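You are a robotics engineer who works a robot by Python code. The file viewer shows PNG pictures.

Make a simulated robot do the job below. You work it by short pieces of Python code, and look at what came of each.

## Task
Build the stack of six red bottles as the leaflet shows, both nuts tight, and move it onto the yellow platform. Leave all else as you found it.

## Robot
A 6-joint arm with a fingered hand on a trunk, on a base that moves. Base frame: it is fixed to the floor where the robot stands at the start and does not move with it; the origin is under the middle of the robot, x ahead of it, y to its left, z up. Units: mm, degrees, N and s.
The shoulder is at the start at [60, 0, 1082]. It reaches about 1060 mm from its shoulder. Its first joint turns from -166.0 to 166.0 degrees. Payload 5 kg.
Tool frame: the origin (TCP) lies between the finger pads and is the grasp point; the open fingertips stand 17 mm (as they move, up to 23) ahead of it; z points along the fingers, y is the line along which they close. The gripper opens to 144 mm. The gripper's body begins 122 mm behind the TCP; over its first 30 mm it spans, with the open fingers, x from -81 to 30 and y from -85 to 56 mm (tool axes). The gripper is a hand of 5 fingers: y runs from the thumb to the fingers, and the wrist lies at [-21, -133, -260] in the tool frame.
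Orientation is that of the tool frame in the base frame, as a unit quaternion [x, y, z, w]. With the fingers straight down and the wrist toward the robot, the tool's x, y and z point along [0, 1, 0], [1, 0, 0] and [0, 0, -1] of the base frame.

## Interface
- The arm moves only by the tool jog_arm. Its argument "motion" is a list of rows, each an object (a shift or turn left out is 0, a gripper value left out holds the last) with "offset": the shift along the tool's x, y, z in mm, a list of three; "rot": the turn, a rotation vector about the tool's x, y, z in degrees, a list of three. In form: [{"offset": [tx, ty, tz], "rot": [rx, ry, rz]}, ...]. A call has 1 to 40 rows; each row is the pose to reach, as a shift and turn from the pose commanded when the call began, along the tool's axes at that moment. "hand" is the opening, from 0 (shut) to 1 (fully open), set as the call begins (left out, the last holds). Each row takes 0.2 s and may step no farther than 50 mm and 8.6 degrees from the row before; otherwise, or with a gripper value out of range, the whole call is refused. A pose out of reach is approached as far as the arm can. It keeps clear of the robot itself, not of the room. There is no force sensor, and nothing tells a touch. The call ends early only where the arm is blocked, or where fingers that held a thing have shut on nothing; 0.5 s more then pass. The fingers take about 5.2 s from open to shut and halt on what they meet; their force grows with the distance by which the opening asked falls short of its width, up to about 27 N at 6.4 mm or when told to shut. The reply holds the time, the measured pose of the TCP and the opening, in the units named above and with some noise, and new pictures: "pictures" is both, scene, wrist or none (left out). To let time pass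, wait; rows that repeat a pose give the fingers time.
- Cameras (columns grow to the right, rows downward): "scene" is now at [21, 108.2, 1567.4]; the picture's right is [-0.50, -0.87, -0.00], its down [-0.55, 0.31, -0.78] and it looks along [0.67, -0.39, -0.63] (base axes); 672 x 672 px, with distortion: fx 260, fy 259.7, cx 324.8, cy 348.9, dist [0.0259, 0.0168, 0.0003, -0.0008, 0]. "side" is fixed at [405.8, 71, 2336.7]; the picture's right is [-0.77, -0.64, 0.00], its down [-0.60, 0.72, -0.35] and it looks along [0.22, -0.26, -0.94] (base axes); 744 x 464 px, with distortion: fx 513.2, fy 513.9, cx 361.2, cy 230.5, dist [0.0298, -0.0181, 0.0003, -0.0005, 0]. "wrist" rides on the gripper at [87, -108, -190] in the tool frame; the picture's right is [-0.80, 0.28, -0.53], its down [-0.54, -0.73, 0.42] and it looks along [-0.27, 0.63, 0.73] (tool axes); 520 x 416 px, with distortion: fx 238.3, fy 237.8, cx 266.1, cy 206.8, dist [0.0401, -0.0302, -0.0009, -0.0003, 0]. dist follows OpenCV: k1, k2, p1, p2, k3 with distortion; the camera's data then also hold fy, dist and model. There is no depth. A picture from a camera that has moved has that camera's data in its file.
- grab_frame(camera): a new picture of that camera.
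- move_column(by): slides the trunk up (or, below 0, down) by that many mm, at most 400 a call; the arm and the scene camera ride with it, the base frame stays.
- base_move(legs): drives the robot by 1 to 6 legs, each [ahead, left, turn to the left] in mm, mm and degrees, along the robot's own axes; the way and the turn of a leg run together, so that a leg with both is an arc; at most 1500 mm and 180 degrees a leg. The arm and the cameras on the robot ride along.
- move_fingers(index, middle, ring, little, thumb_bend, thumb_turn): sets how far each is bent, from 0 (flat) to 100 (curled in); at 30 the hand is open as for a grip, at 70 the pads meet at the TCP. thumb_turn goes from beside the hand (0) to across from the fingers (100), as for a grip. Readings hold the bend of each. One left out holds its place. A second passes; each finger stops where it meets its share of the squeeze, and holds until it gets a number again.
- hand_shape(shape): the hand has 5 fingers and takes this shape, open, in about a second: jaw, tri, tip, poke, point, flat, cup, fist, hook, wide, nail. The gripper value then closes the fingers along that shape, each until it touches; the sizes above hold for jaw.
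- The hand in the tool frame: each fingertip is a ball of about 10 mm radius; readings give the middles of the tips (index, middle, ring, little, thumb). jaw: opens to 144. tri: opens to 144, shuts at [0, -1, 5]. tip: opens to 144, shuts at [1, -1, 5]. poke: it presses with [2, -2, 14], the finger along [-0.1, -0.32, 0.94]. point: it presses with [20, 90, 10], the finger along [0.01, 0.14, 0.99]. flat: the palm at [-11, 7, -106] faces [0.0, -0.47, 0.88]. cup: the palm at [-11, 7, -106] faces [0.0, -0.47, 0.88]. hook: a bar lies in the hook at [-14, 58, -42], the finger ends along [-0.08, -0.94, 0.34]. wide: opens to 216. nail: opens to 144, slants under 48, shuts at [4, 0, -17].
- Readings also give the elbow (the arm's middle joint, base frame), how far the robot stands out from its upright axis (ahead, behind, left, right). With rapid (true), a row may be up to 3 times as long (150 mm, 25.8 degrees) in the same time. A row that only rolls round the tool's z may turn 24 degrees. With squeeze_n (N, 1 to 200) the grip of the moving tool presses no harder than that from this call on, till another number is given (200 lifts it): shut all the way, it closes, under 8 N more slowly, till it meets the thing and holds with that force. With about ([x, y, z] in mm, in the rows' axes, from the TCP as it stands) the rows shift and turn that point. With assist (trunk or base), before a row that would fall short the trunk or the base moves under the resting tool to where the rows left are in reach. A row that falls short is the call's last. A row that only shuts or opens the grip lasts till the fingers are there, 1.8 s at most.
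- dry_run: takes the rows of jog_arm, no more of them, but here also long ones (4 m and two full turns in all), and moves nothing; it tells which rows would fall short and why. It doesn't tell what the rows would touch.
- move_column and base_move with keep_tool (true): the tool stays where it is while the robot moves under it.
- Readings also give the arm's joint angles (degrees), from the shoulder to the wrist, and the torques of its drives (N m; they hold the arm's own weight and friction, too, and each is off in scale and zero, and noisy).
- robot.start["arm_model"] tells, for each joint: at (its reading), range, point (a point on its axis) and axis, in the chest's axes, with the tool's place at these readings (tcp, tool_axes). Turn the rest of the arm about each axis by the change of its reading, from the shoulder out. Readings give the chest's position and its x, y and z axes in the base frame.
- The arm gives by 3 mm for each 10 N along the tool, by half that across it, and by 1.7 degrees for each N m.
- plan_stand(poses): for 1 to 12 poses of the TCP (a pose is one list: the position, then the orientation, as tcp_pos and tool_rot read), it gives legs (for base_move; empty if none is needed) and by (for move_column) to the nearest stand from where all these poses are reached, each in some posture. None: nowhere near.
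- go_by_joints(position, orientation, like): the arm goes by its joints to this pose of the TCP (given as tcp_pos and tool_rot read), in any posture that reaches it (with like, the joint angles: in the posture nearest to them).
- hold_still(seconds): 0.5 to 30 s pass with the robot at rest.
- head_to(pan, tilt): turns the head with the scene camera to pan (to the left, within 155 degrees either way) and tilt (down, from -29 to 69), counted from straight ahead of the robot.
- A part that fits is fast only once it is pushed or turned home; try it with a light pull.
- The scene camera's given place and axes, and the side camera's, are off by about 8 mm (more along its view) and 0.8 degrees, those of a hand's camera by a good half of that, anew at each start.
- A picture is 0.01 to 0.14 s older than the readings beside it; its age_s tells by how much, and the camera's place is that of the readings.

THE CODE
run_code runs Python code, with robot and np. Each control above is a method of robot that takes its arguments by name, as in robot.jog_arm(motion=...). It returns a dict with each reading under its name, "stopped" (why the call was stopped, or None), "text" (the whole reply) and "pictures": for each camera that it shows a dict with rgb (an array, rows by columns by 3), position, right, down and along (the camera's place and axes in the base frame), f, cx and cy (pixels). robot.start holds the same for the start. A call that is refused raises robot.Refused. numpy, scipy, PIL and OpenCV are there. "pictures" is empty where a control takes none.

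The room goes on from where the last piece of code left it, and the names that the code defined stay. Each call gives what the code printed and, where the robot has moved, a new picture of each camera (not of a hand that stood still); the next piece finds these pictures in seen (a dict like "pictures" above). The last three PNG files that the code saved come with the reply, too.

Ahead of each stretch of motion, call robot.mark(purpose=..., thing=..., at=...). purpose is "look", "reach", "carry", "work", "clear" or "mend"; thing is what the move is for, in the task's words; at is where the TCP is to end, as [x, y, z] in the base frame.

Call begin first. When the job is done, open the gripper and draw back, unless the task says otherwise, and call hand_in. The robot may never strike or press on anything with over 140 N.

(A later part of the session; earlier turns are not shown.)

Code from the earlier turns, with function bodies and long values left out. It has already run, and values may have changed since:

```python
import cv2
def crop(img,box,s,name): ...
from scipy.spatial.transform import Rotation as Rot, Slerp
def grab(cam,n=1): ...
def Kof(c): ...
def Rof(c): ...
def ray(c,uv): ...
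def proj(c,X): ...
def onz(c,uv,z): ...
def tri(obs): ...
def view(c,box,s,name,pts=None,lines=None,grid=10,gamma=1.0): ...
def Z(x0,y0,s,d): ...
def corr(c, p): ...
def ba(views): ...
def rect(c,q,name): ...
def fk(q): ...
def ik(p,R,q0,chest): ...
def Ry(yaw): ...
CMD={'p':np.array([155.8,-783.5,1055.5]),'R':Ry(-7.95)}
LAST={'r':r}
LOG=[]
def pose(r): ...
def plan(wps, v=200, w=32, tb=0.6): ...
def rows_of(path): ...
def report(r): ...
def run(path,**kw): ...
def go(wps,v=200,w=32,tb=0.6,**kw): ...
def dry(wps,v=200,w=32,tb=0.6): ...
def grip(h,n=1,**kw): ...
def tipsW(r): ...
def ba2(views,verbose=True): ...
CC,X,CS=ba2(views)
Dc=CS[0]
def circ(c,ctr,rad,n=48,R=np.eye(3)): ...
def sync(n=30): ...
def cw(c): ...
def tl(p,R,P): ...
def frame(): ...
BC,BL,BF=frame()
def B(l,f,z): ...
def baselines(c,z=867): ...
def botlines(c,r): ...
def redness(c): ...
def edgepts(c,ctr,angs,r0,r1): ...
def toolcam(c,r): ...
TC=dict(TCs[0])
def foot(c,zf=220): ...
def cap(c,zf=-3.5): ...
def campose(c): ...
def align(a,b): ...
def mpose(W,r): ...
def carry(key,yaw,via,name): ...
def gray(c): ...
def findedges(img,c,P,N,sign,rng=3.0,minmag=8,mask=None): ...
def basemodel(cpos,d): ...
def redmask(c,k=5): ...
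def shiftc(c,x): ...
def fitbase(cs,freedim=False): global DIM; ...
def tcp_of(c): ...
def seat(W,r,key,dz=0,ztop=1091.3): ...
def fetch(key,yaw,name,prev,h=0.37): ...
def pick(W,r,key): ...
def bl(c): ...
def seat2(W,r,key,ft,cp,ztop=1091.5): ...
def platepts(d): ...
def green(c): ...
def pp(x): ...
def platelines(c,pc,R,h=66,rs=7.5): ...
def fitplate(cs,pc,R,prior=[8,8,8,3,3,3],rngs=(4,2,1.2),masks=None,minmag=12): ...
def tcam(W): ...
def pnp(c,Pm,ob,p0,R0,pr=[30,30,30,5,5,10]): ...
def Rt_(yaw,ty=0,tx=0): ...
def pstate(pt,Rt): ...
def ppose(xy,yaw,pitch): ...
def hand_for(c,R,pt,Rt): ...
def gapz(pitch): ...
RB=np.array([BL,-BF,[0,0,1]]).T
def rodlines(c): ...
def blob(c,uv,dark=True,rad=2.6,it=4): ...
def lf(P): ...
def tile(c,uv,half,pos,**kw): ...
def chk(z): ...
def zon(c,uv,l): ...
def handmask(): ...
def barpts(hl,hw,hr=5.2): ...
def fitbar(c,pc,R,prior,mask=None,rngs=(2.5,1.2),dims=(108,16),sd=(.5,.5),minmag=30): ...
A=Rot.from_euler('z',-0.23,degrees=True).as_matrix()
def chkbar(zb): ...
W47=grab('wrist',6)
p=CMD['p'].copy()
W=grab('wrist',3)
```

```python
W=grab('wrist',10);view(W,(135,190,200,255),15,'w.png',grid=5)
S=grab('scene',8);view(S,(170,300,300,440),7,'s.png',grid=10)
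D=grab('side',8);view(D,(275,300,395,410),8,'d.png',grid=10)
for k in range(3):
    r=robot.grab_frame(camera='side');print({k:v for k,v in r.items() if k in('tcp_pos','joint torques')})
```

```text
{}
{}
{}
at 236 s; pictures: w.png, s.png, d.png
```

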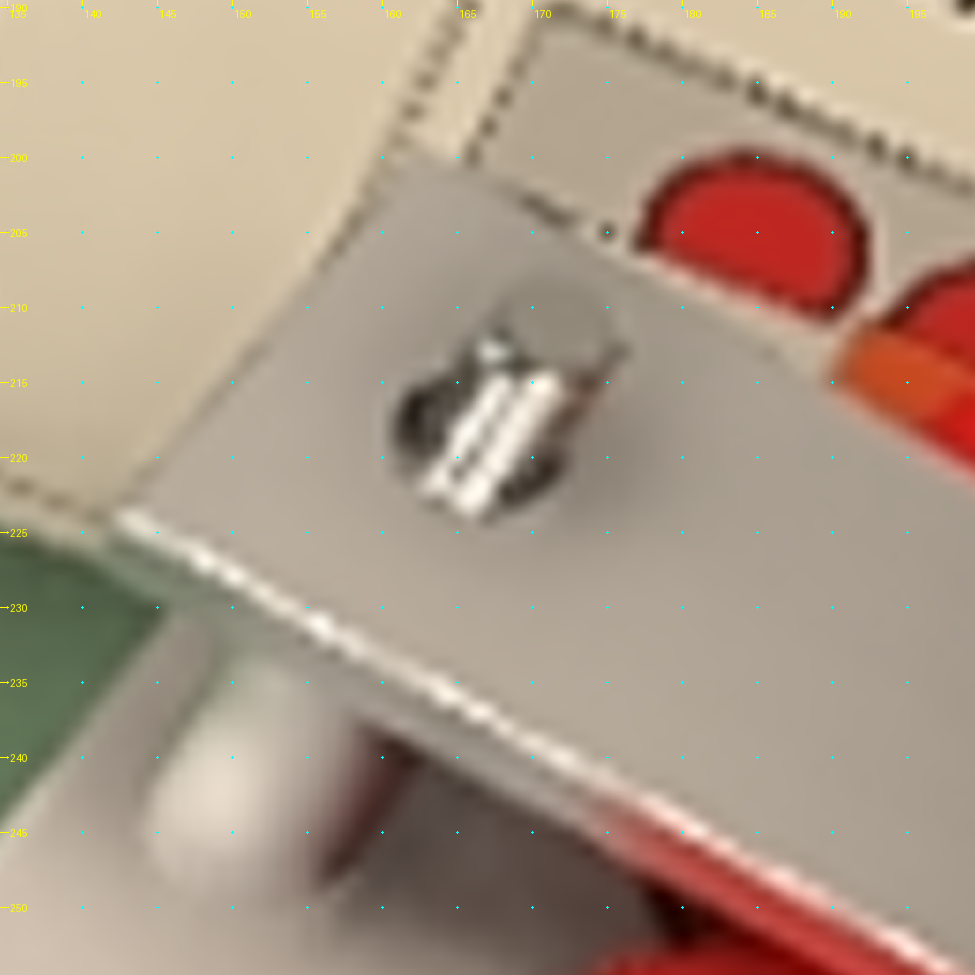

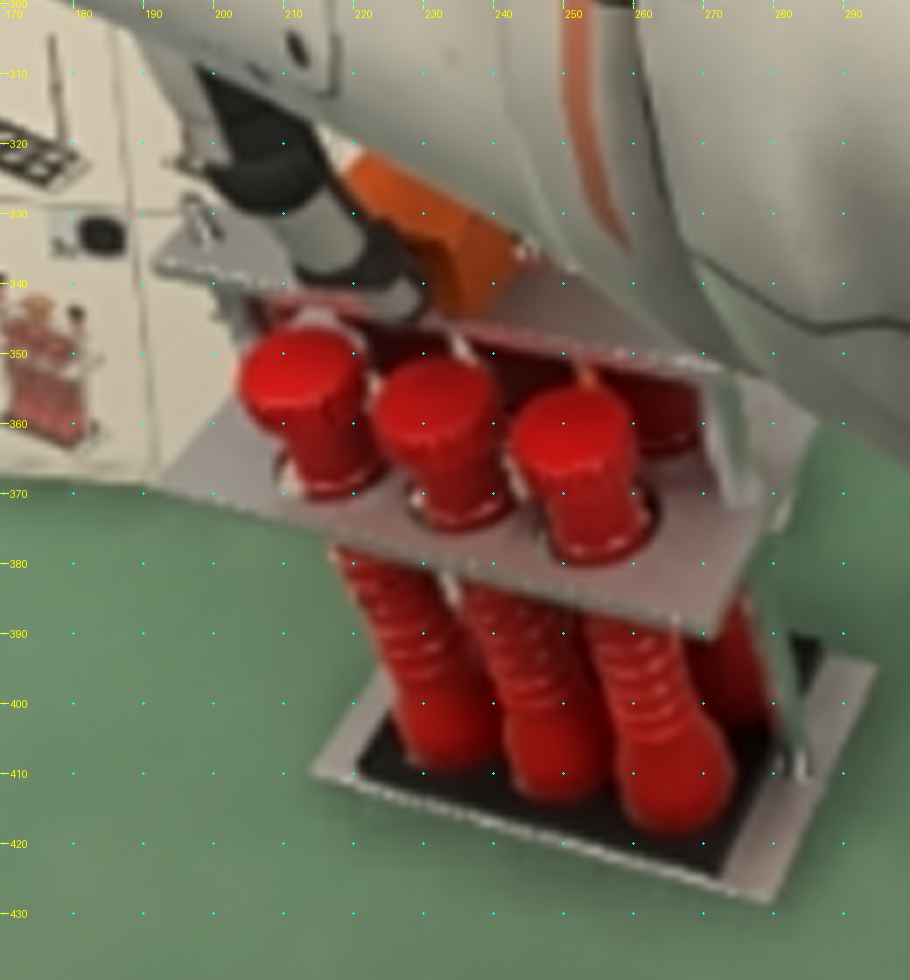

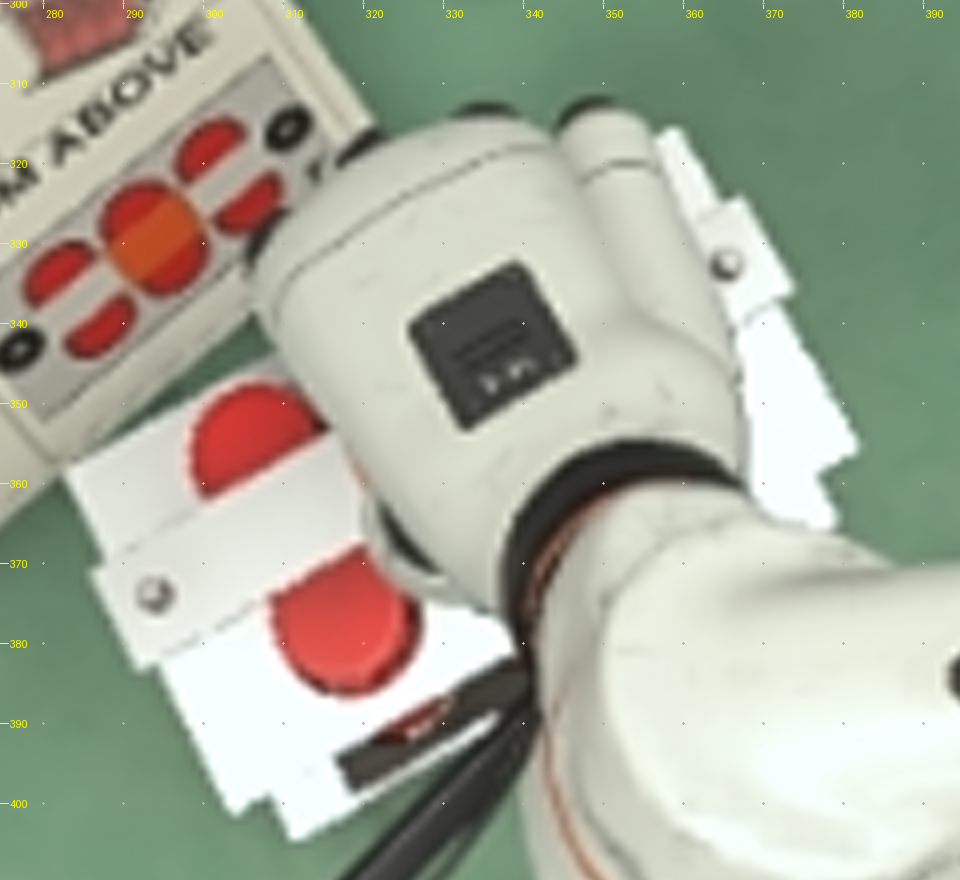

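```python
h=onz(TC,(166.5,218.7),21);print(h)
for dz in (10,12,13,14,16,18): print(dz,proj(TC,h-[0,0,dz]))
print(robot.start['arm_model'])
print({k:np.round(v,1).tolist() for k,v in X.items()})
```

```text
[94.72 -2.76 21.  ]
10 [169.1  214.41]
12 [169.64 213.52]
13 [169.91 213.07]
14 [170.19 212.61]
16 [170.74 211.7 ]
18 [171.3  210.77]
{'at': [93.29, 1.81, 0.0, 110.19, 12.51, 88.71, -132.19], 'range': [[-164.0, 164.0], [-84.0, 118.0], [0.0, 0.0], [2.0, 147.0], [-164.0, 164.0], [-164.0, 164.0], [-172.0, 172.0]], 'point': [[60.3, 0.6, -171.4], [60.3, 0.8, 0.2], [60.2, -2.5, 106.3], [57.6, -49.2, 352.6], [49.8, -185.4, 339.8], [34.9, -443.7, 235.5], [77.0, -443.7, 179.6]], 'axis': [[-0.0003, -0.0007, -1.0], [0.9984, -0.0573, -0.0003], [0.0, 0.0, 0.0], [0.9984, -0.0573, -0.0003], [-0.0533, -0.926, -0.3738], [0.8134, -0.5816, -0.0133], [0.6015, -0.0005, -0.7989]], 'slides': [False, False, False, False, False, False, False], 'tcp': [168.1, -422.6, -24.8], 'tool_axes': [[0.0, 1.0, -0.0006], [1.0, 0.0, -0.0004], [-0.0004, -0.0006, -1.0]]}
{'A': [793.3, -719.8, 1089.1], 'B': [775.1, -779.6, 1089.1], 'C': [715.6, -709.0, 1089.1], 'D': [675.9, -788.7, 1089.1], 'E': [631.9, -694.6, 1088.9], 'F': [613.8, -778.1, 1088.9], 'H1': [894.1, -178.6, 860.7], 'H2': [874.2, -317.5, 860.8], 'H3': [668.8, -287.4, 860.6], 'H4': [688.1, -148.5, 860.6], 'bFL': [647.7, 84.2, 857.1], 'bFR': [575.4, -119.1, 857.1], 'bNL': [536.3, 124.8, 857.2], 'bNR': [463.6, -78.5, 857.2], 'hL': [600.5, -184.0, 857.2], 'hR': [570.5, -370.2, 857.1], 'n1': [840.2, -232.0, 860.2], 'n2': [749.1, -560.0, 860.1], 'oFL': [610.4, -254.9, 899.3], 'oFR': [601.3, -305.8, 901.3], 'oNL': [569.9, -248.1, 897.8], 'oNR': [560.6, -298.7, 899.0], 'pFL': [951.3, -422.0, 855.9], 'pFR': [902.9, -633.3, 855.9], 'pNL': [839.4, -396.8, 855.9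], 'pNR': [791.9, -608.0, 855.9], 'rL': [587.4, 92.1, 1136.6], 'rR': [524.2, -85.2, 1136.7], 'sL': [892.3, -422.9, 921.8], 'sR': [850.3, -606.7, 921.8], 'yFL': [581.2, -427.5, 859.9], 'yFR': [541.4, -705.4, 859.9], 'yNL': [383.8, -399.0, 859.7], 'yNR': [343.3, -676.5, 859.9]}
at 236 s; pictures: none, as the robot has not moved
```

```python
r=LAST['r'];q0=r['joint angles'];print({k:r[k] for k in r if 'chest' in k})
ch=np.array(r['chest position']);
Wbar=W;BARCMD=(CMD['p'].copy(),CMD['R'].copy())
pw,Rw=campose(W);print('campose',pw,'holeL world',pw+Rw@h,'holeR',pw+Rw@(h-[188,0,0]))
Rc=Rot.from_euler('z',-8,degrees=True).as_matrix()
def ikw(p,R,q0,dz=0): return ik(Rc.T@(p-ch-[0,0,dz]),Rc.T@R,q0,np.zeros(3))
print(ikw(CMD['p'],CMD['R'],q0))
for dz in (0,90):
  for nm in ('rL','rR'):
    p=np.array([*X[nm][:2],1150.]);print(nm,dz)
    out=[]
    for sg in (1,-1):
        q=np.array(q0)
        for y in range(20,20+sg*260,sg*20):
            q,e=ikw(p,Ry(y),q,dz)
            if e>1: break
            out.append((y,np.round(q).astype(int).tolist()))
    for o in sorted(out): print('  ',o)
```

```text
{'chest position': [50.3, -338.0, 1081.5], 'chest axes': [[0.9904, -0.1383, -0.0002], [0.1383, 0.9904, -0.0014], [0.0004, 0.0014, 1.0]]}
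campose [ 556.45   -0.24 1144.22] holeL world [ 585.6    89.82 1122.72] holeR [ 522.56  -87.3  1123.7 ]
(array([-57.47,   5.88,   0.  ,  93.27, -60.71,  83.34,  54.84]), np.float64(1.8371853928840534e-10))
rL 0
   (-60, [-62, 43, 0, 39, -93, 144, 48])
   (-40, [-63, 30, 0, 59, -75, 114, 56])
   (-20, [-61, 21, 0, 72, -64, 92, 51])
   (0, [-58, 15, 0, 81, -52, 73, 39])
   (20, [-54, 11, 0, 86, -36, 59, 18])
   (20, [-54, 11, 0, 86, -36, 59, 18])
   (40, [-49, 10, 0, 87, -15, 53, -13])
   (60, [-44, 13, 0, 83, 3, 59, -47])
   (80, [-40, 19, 0, 76, 10, 73, -77])
   (100, [-39, 27, 0, 64, 8, 92, -101])
   (120, [-39, 38, 0, 47, -1, 114, -124])
rR 0
   (-100, [-52, 21, 0, 73, -89, 155, 73])
   (-80, [-54, 14, 0, 82, -80, 134, 74])
   (-60, [-56, 7, 0, 91, -73, 116, 71])
   (-40, [-56, -1, 0, 100, -67, 98, 64])
   (-20, [-53, -8, 0, 107, -59, 80, 53])
   (0, [-48, -13, 0, 112, -46, 64, 34])
   (20, [-41, -16, 0, 114, -25, 53, 5])
   (20, [-41, -16, 0, 114, -25, 53, 5])
   (40, [-34, -14, 0, 113, -2, 53, -34])
   (60, [-28, -10, 0, 109, 11, 64, -68])
   (80, [-25, -3, 0, 102, 13, 79, -96])
   (100, [-24, 4, 0, 94, 9, 95, -119])
   (120, [-25, 12, 0, 85, -1, 113, -141])
   (140, [-28, 19, 0, 76, -15, 131, -165])
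rL 90
   (-80, [-61, 52, 0, 36, -96, 156, 59])
   (-60, [-62, 40, 0, 56, -76, 123, 71])
   (-40, [-63, 30, 0, 71, -68, 100, 70])
   (-20, [-61, 23, 0, 83, -61, 80, 64])
   (0, [-58, 16, 0, 92, -52, 61, 51])
   (20, [-54, 13, 0, 96, -36, 46, 29])
   (20, [-54, 13, 0, 96, -36, 46, 29])
   (40, [-49, 12, 0, 97, -11, 39, -9])
   (60, [-44, 15, 0, 94, 11, 46, -49])
   (80, [-41, 20, 0, 86, 18, 61, -80])
   (100, [-39, 28, 0, 76, 15, 79, -104])
   (120, [-39, 36, 0, 62, 7, 100, -125])
   (140, [-40, 47, 0, 44, -8, 124, -149])
rR 90
   (-180, [-35, 29, 0, 73, -39, 143, 152])
   (-160, [-39, 31, 0, 71, -56, 152, 129])
   (-140, [-44, 30, 0, 72, -67, 153, 111])
   (-120, [-48, 27, 0, 77, -70, 144, 102])
   (-100, [-52, 22, 0, 84, -70, 131, 96])
   (-80, [-54, 16, 0, 92, -68, 117, 91])
   (-60, [-56, 9, 0, 101, -67, 101, 85])
   (-40, [-56, 2, 0, 110, -64, 85, 77])
   (-20, [-53, -5, 0, 117, -59, 68, 66])
   (0, [-48, -11, 0, 122, -48, 51, 47])
   (20, [-41, -13, 0, 125, -25, 38, 13])
   (20, [-41, -13, 0, 125, -25, 38, 13])
   (40, [-34, -12, 0, 123, 6, 38, -34])
   (60, [-28, -7, 0, 119, 21, 50, -73])
   (80, [-25, -1, 0, 112, 22, 67, -100])
   (100, [-24, 7, 0, 104, 16, 83, -122])
   (120, [-25, 14, 0, 95, 6, 99, -142])
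   (140, [-28, 20, 0, 86, -6, 115, -162])
at 236 s; pictures: none, as the robot has not moved
```

```python
robot.mark(purpose='clear',thing='handle bar',at=[559,-1,1236])
p=CMD['p']+[0,0,3]
r=run([(CMD['p']+[0,0,3*min(1,k/3)],CMD['R']) for k in range(1,7)],hand=0.42)
print(r['finger_gap'])
if r['finger_gap']>54:
    c0=np.array(r['chest position'])
    r=robot.move_column(by=90);LAST['r']=r
    CMD['p']=CMD['p']+[0,0,90];LOG.clear();report(r)
```

```text
t 237.9 stopped None tcp [ 557.3    1.2 1143.3] err [-1.6  2.3 -2.2] roterr [-0.32, 0.06, 0.06] gap 60.3
  q [-57.7, 6.1, 0.0, 92.8, -61.0, 83.8, 54.4] tq [-0.11, -15.59, -0.22, -22.56, -2.34, -1.57, -0.13] chest [50.5, -338.0, 1081.4]
  tips [[12.3, 40.0, 5.4], [-12.0, 40.4, 4.6], [-34.6, -8.4, -80.2], [-52.0, -11.0, -89.8], [-0.2, -41.7, 4.6]] bend [53.0, 53.0, 96.0, 97.0, 53.0, 100.0]
60.3
t 239.5 stopped None tcp [ 557.6   -1.7 1233. ] err [-1.3 -0.6 -2.5] roterr [-0.32, 0.06, 0.06] gap 60.6
  q [-57.6, 6.1, 0.0, 92.9, -60.9, 83.7, 54.6] tq [0.39, -15.35, -0.23, -22.55, -2.41, -1.47, -0.13] chest [49.8, -337.8, 1172.3]
  tips [[12.3, 40.0, 5.4], [-12.0, 40.4, 4.6], [-34.5, -10.2, -78.2], [-51.6, -10.8, -87.3], [-0.2, -41.7, 4.6]] bend [53.0, 53.0, 95.0, 96.0, 53.0, 100.0]
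at 240 s; pictures: scene, wrist, side
```

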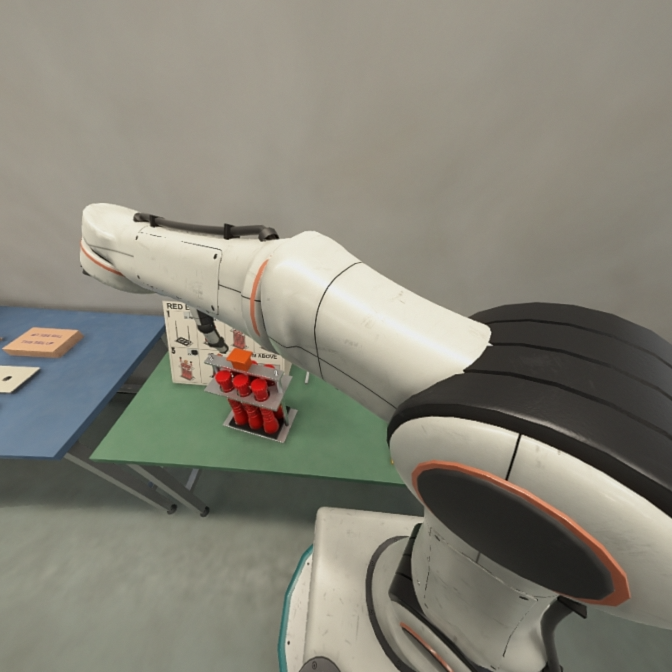

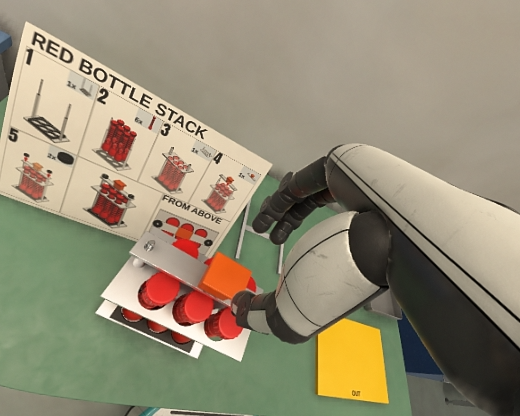

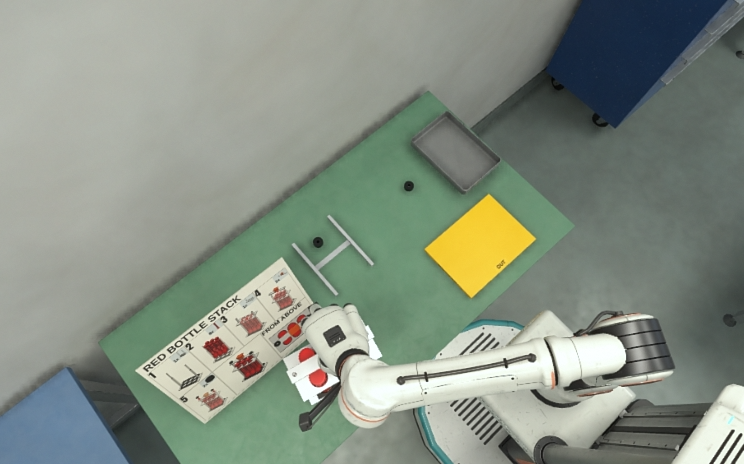

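```python
Wup=grab('wrist',8)
n1=X['n1'].copy();R=Ry(20)
tgt=np.array([n1[0]+1.1,n1[1]-1.0,868.5])-R@[-0.5,1.4,0]
robot.mark(purpose='reach',thing='first nut',at=[float(x) for x in tgt])
wps=[([690,-205,1205],Ry(5)),(tgt+[-5,0,120],R),(tgt+[0,0,40],R,150)]
pa=dry(wps,v=230)
r=run(pa,hand=0.33)
W=grab('wrist',8);c=cw(W);u=proj(c,n1);print(u)
view(W,(int(u[0])-35,int(u[1])-35,int(u[0])+35,int(u[1])+35),14,'w.png',grid=5,gamma=0.6,lines=[circ(c,np.array([n1[0],n1[1],z]),15) for z in (850,865)])
D=grab('side',8);Dfree=D;view(D,(275,300,395,410),8,'d.png',grid=10)
```

```text
17 every row is in reach
fingertips at the last pose, as now bent (base frame): [[872.0, -208.0, 901.0], [881.0, -230.0, 902.0], [841.0, -269.0, 985.0], [846.0, -284.0, 995.0], [799.0, -247.0, 903.0]]
t 243.4 stopped None tcp [ 838.8 -233.5  907.8] err [-1.02 -0.48 -0.7 ] roterr [-0.25, 0.04, -0.21] gap 49.1
  q [-12.6, 43.6, 0.0, 86.2, 27.9, 19.2, -48.9] tq [-0.5, -24.42, -0.71, -20.58, 0.5, -1.86, -0.11] chest [51.4, -338.4, 1172.6]
  tips [[11.4, 32.9, 5.0], [-11.7, 34.1, 5.0], [-34.5, -10.2, -78.2], [-51.3, -11.8, -87.7], [0.1, -34.3, 3.4]] bend [57.0, 57.0, 95.0, 96.0, 56.0, 100.0]
[238.74 269.54]
at 243 s; pictures: scene, wrist, side, w.png, d.png
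```

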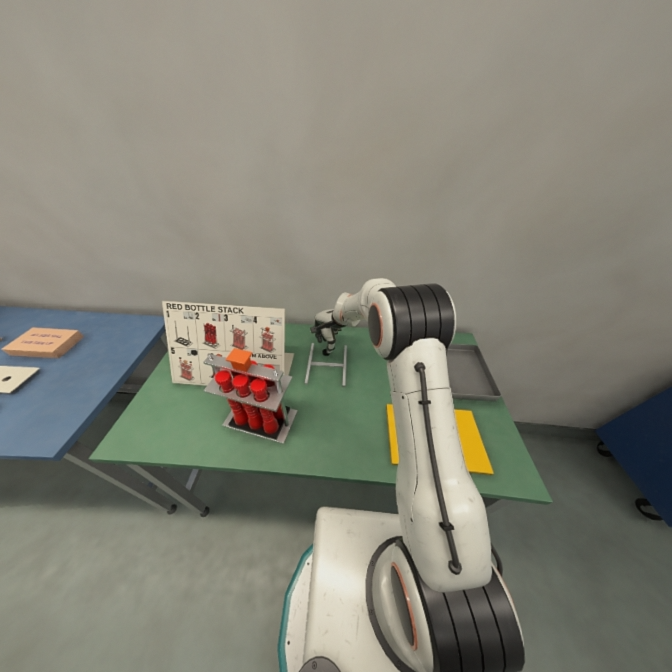

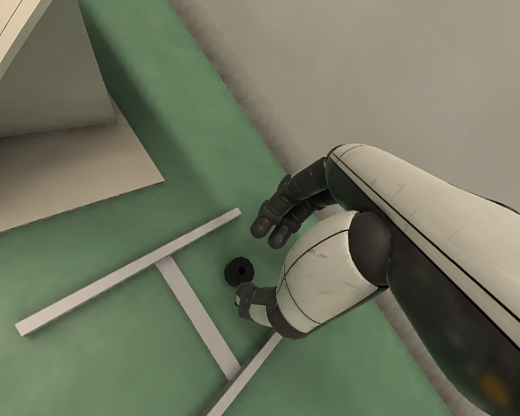

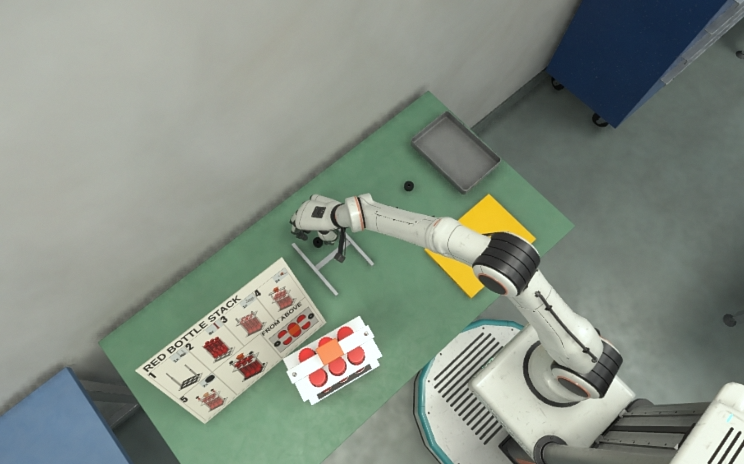

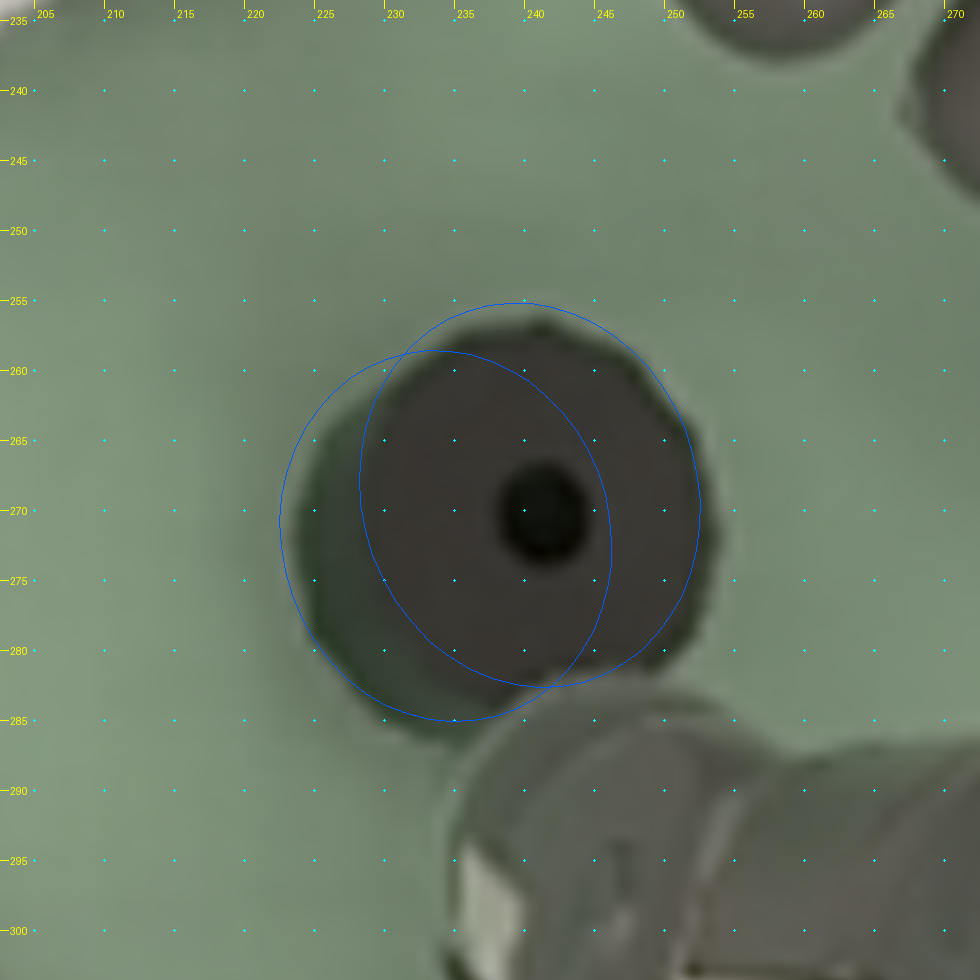

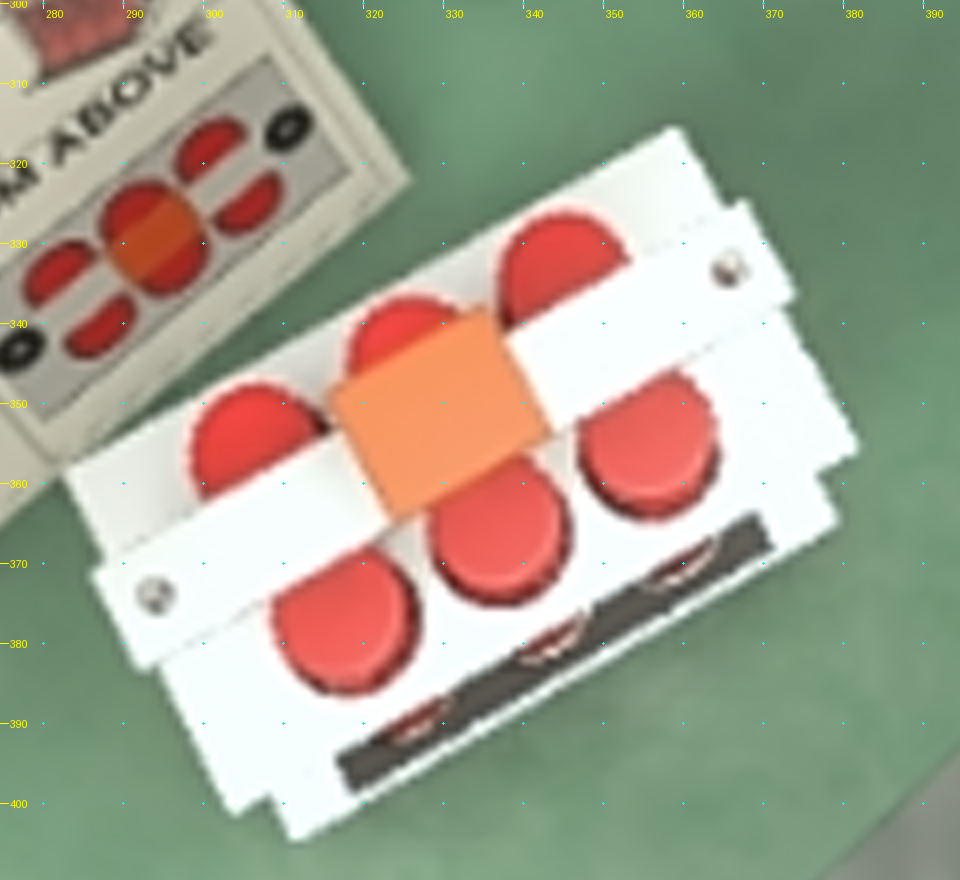

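```python
u=blob(W,(241.4,270.3),True,5);nt=onz(TC,u,42.3);print(u,nt)
d=CMD['R']@np.array([nt[0]+0.2,nt[1]-1.4,0]);print(d)
p=CMD['p']+d;p[2]=867.8
r=go([(p+[0,0,22],None),(p,None)],v=50,tb=0.4)
W=grab('wrist',5);u=blob(W,proj(TC,[0,1.4,2]),True,5);print(u,onz(TC,u,1.6))
view(W,(215,215,305,305),10,'w0.png',grid=5,gamma=0.6)
```

```text
[241.39 270.53] [-0.39 -0.24 42.3 ]
[-1.47 -0.74 -0.  ]
t 245.0 stopped None tcp [ 838.2 -233.1  866.8] err [-0.15  0.66 -1.  ] roterr [-0.25, 0.04, -0.21] gap 49.1
  q [-12.6, 47.3, 0.0, 86.2, 37.3, 15.7, -56.9] tq [-0.23, -23.33, -0.13, -19.24, 0.4, -1.52, -0.08] chest [51.4, -338.4, 1172.6]
  tips [[11.4, 32.9, 5.0], [-11.7, 34.1, 5.0], [-34.5, -10.2, -78.2], [-51.3, -11.8, -87.7], [0.1, -34.3, 3.4]] bend [57.0, 57.0, 95.0, 96.0, 56.0, 100.0]
[260.86 259.95] [-0.37  1.12  1.6 ]
at 245 s; pictures: scene, wrist, side, w0.png
```

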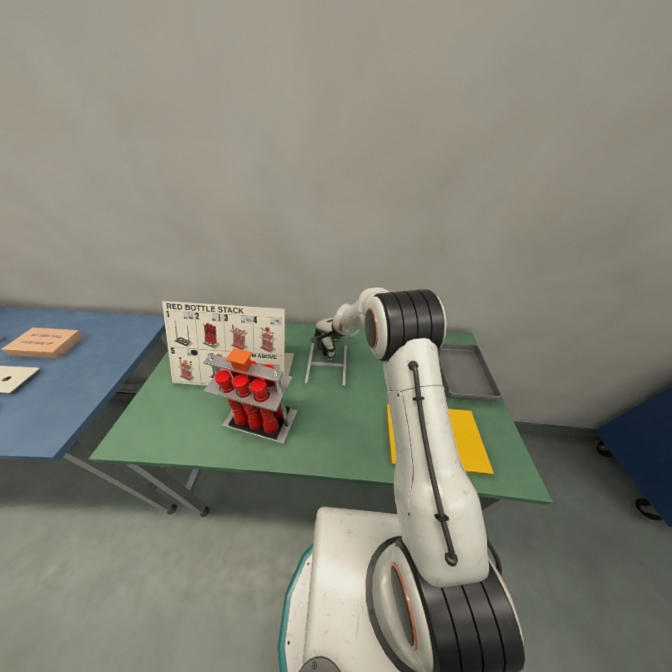

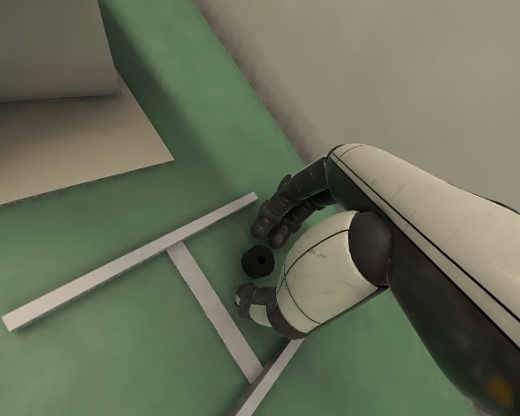

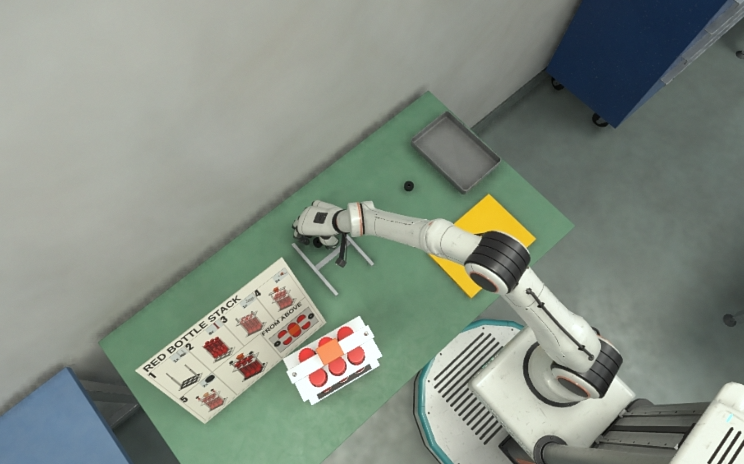

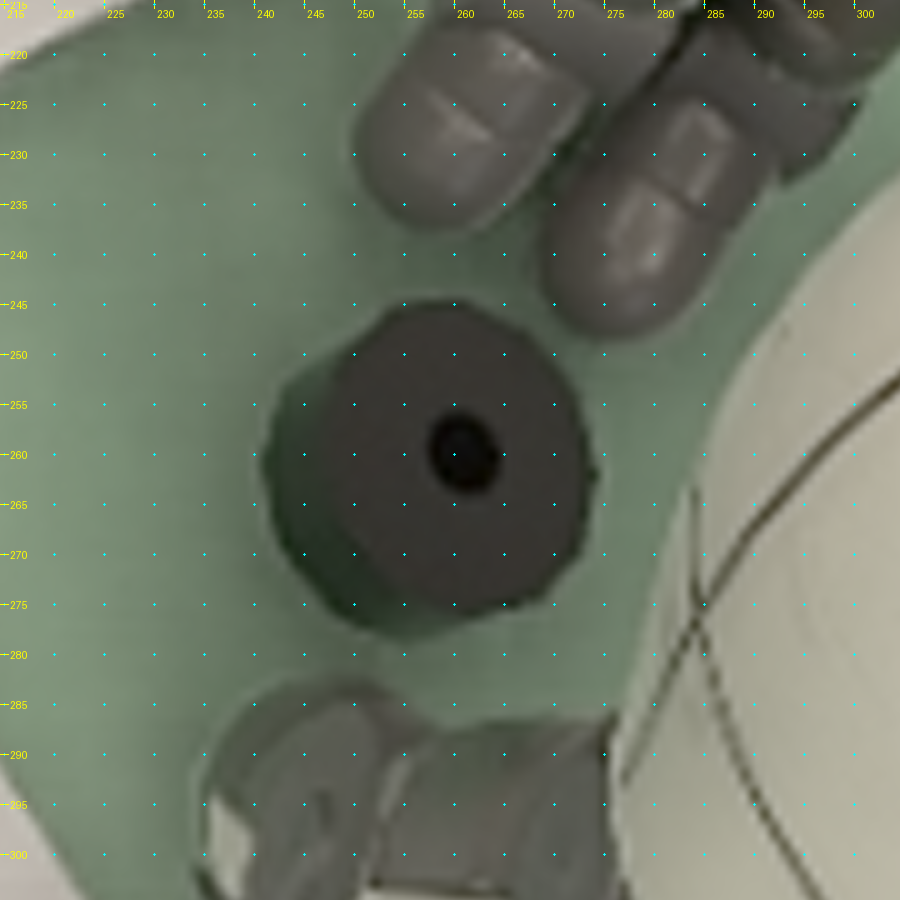

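```python
Wn0=W
r=grip(0.0,1,squeeze_n=14)
W=grab('wrist',6);Wn1=W;u=blob(W,proj(TC,[0,1.4,2]),True,5);print(u,onz(TC,u,1.6))
view(W,(215,215,305,305),10,'w0.png',grid=5,gamma=0.6)
```

```text
t 247.1 stopped None tcp [ 838.1 -233.4  867. ] err [-0.25  0.36 -0.8 ] roterr [-0.19, 0.13, -0.21] gap 22.6
  q [-12.5, 47.4, 0.0, 86.1, 37.0, 15.8, -56.6] tq [-0.56, -23.69, -0.28, -18.16, 0.4, -1.39, -0.18] chest [51.2, -338.4, 1172.6]
  tips [[11.4, 18.4, 6.1], [-11.4, 19.2, 5.6], [-35.0, -10.3, -84.7], [-50.4, -10.1, -93.3], [-0.7, -25.5, 3.8]] bend [65.0, 65.0, 98.0, 99.0, 62.0, 100.0]
[260.36 260.63] [-0.1  0.2  1.6]
at 247 s; pictures: scene, wrist, side, w0.png
```

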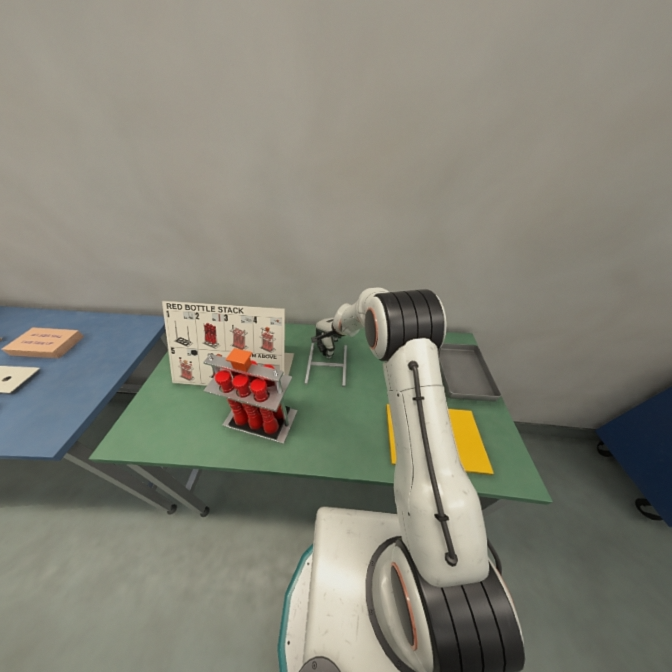

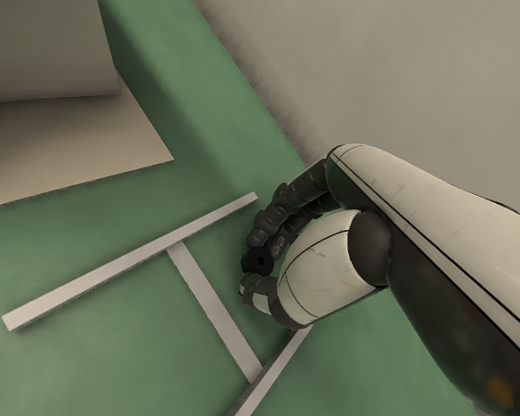

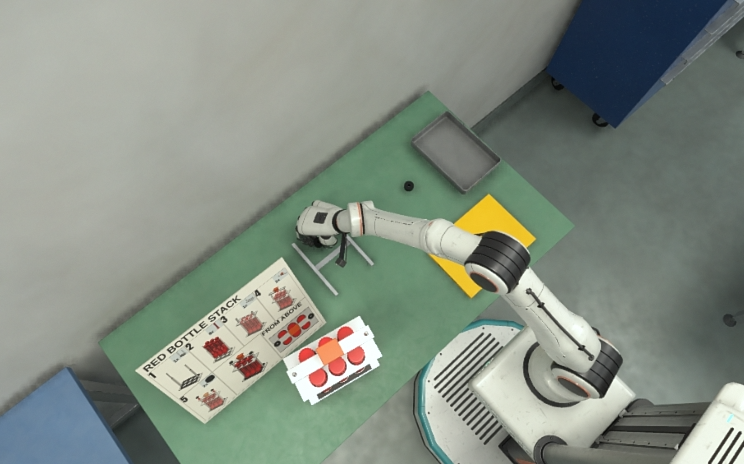

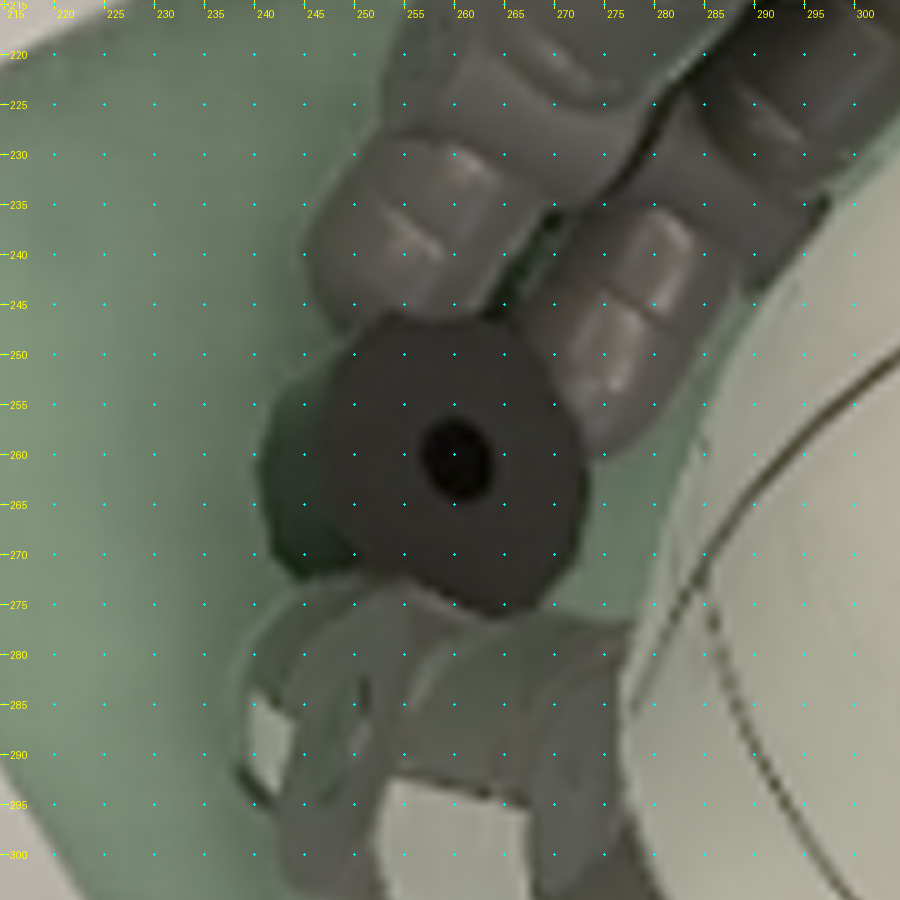

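```python
R=Ry(140)
tgt=np.array([524.4+1.0,-86.0-0.3,1190.])
robot.mark(purpose='carry',thing='first nut',at=[525,-86,1157])
p=CMD['p']
wps=[(p+[0,0,30],None,80),(p+[-25,0,170],Ry(45)),([650,-160,1215],Ry(105)),(tgt,R)]
pa=dry(wps,v=230,w=40)
r=run(pa)
W=grab('wrist',8);Wn2=W;u=blob(W,proj(TC,[0,0.2,1.6]),True,5);print(u,onz(TC,u,1.6))
view(W,(200,215,310,325),9,'w0.png',grid=5,gamma=0.7)
S=grab('scene',8);view(S,(230,320,320,410),10,'s.png',grid=10)
```

```text
20 every row is in reach
fingertips at the last pose, as now bent (base frame): [[503.0, -83.0, 1182.0], [518.0, -64.0, 1183.0], [555.0, -65.0, 1273.0], [565.0, -52.0, 1281.0], [544.0, -101.0, 1184.0]]
t 251.6 stopped None tcp [ 524.9  -86.3 1187.2] err [-0.5  0.  -2.8] roterr [-0.25, 0.26, 0.05] gap 21.2
  q [-27.9, 19.5, 0.0, 81.9, -10.1, 121.3, -162.7] tq [0.15, -17.69, -0.4, -20.15, 1.8, 2.84, -0.13] chest [50.7, -338.5, 1172.4]
  tips [[12.5, 18.1, 4.7], [-11.4, 19.2, 5.6], [-35.3, -6.8, -92.9], [-52.2, -8.3, -100.4], [1.1, -25.6, 3.8]] bend [65.0, 65.0, 100.0, 100.0, 63.0, 100.0]
[259.82 260.62] [ 0.44 -0.1   1.6 ]
at 252 s; pictures: scene, wrist, side, w0.png, s.png
```

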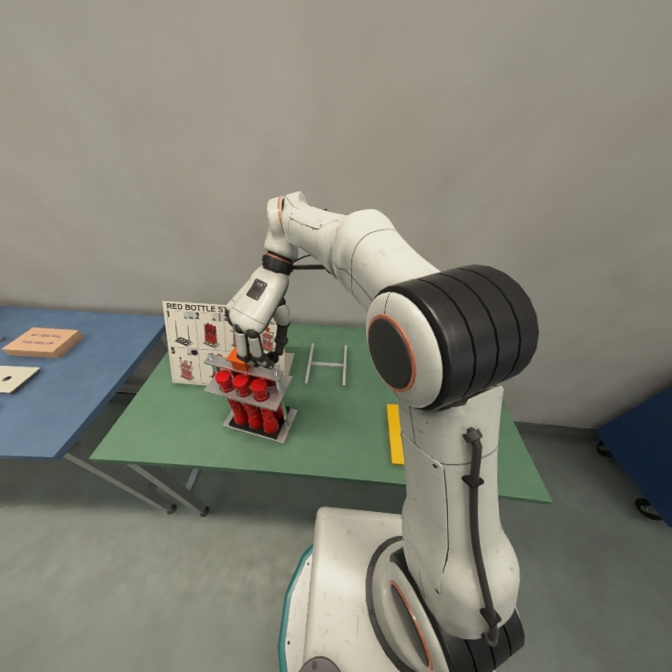

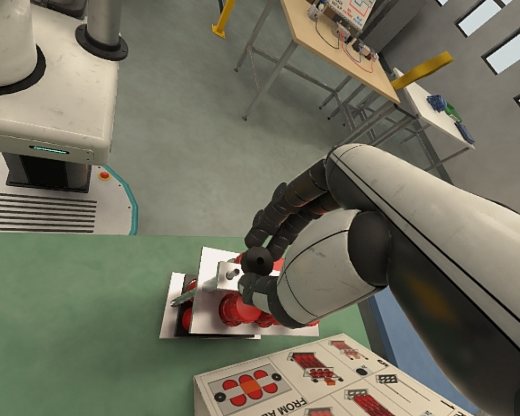

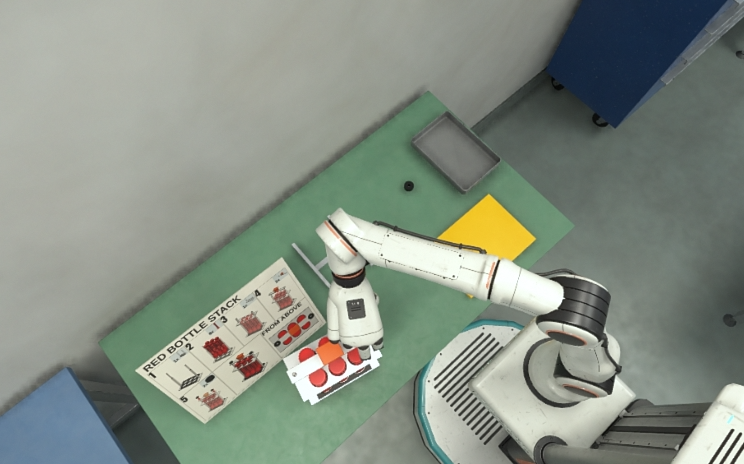

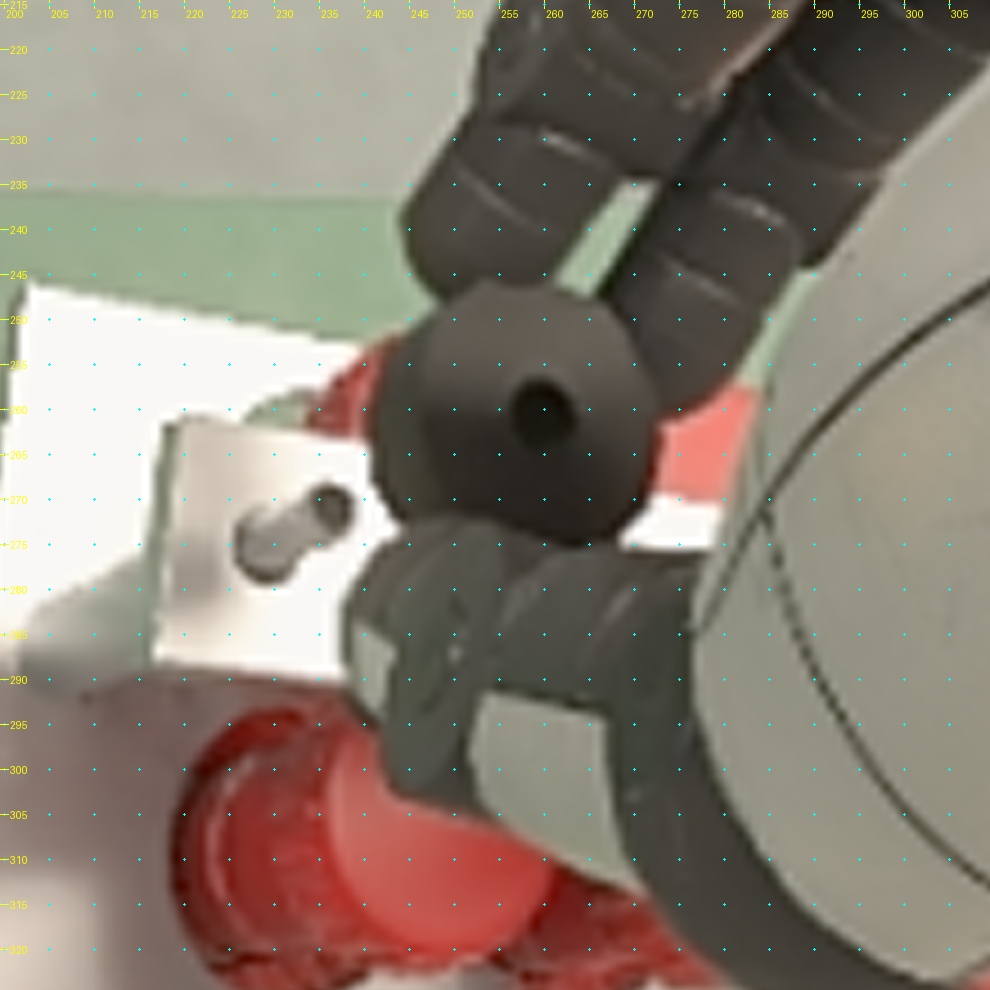

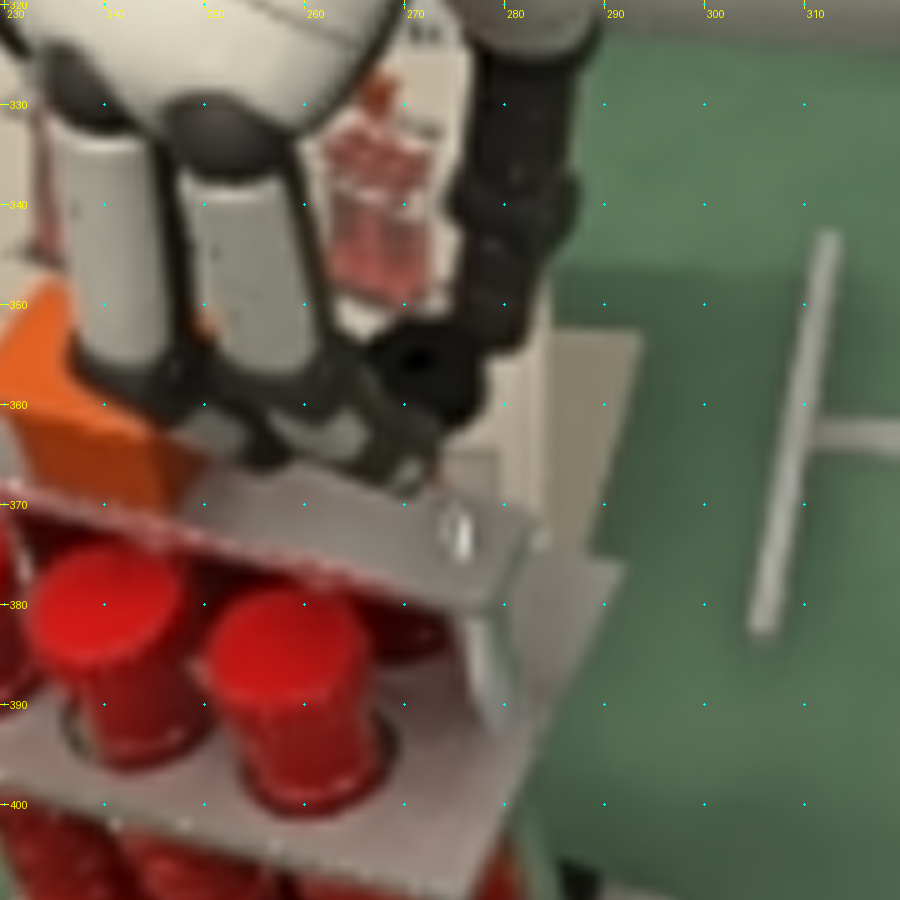

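```python
ur=blob(W,(236.3,271.2),True,3.6);print(ur)
for z in (44,46,48,50): print('rod top',onz(TC,ur,z))
for z in (62,64,66): print('hole',onz(TC,(229.4,275),z))
print(campose(W)[0])
S=grab('scene',20);Sc=corr(S,CC['scene'])
un=blob(S,(271.4,355.5),True,2.2);print(un,onz(Sc,un,1186))
rp=np.array([524.2,-85.4,0])
view(S,(258,345,293,385),25,'s.png',grid=5,gamma=0.8,pts=[proj(Sc,rp+[0,0,z]) for z in (1123.5,1141,1186)],lines=[[proj(Sc,B(l,f,1123.5)) for l,f in ((-60,16),(-108,16),(-108,-16),(-60,-16))]])
view(W,(210,240,280,300),14,'w0.png',grid=5,gamma=0.7,lines=[circ(TC,np.array([0.44,-.1,z]),15) for z in (1.6,17)])
view(Wn0,(210,240,280,300),14,'w1.png',grid=5,gamma=0.7,lines=[circ(TC,np.array([-.37,1.12,z]),15) for z in (1.6,17)])
```

```text
[236.44 270.88]
rod top [ 4.2  -2.71 44.  ]
rod top [ 3.52 -1.84 46.  ]
rod top [ 2.83 -0.97 48.  ]
rod top [ 2.15 -0.1  50.  ]
hole [ 4.02 -3.38 62.  ]
hole [ 3.38 -2.58 64.  ]
hole [ 2.75 -1.77 66.  ]
[ 525.68  -85.78 1187.88]
[271.29 355.58] [ 527.34  -83.47 1186.  ]
at 252 s; pictures: s.png, w0.png, w1.png
```

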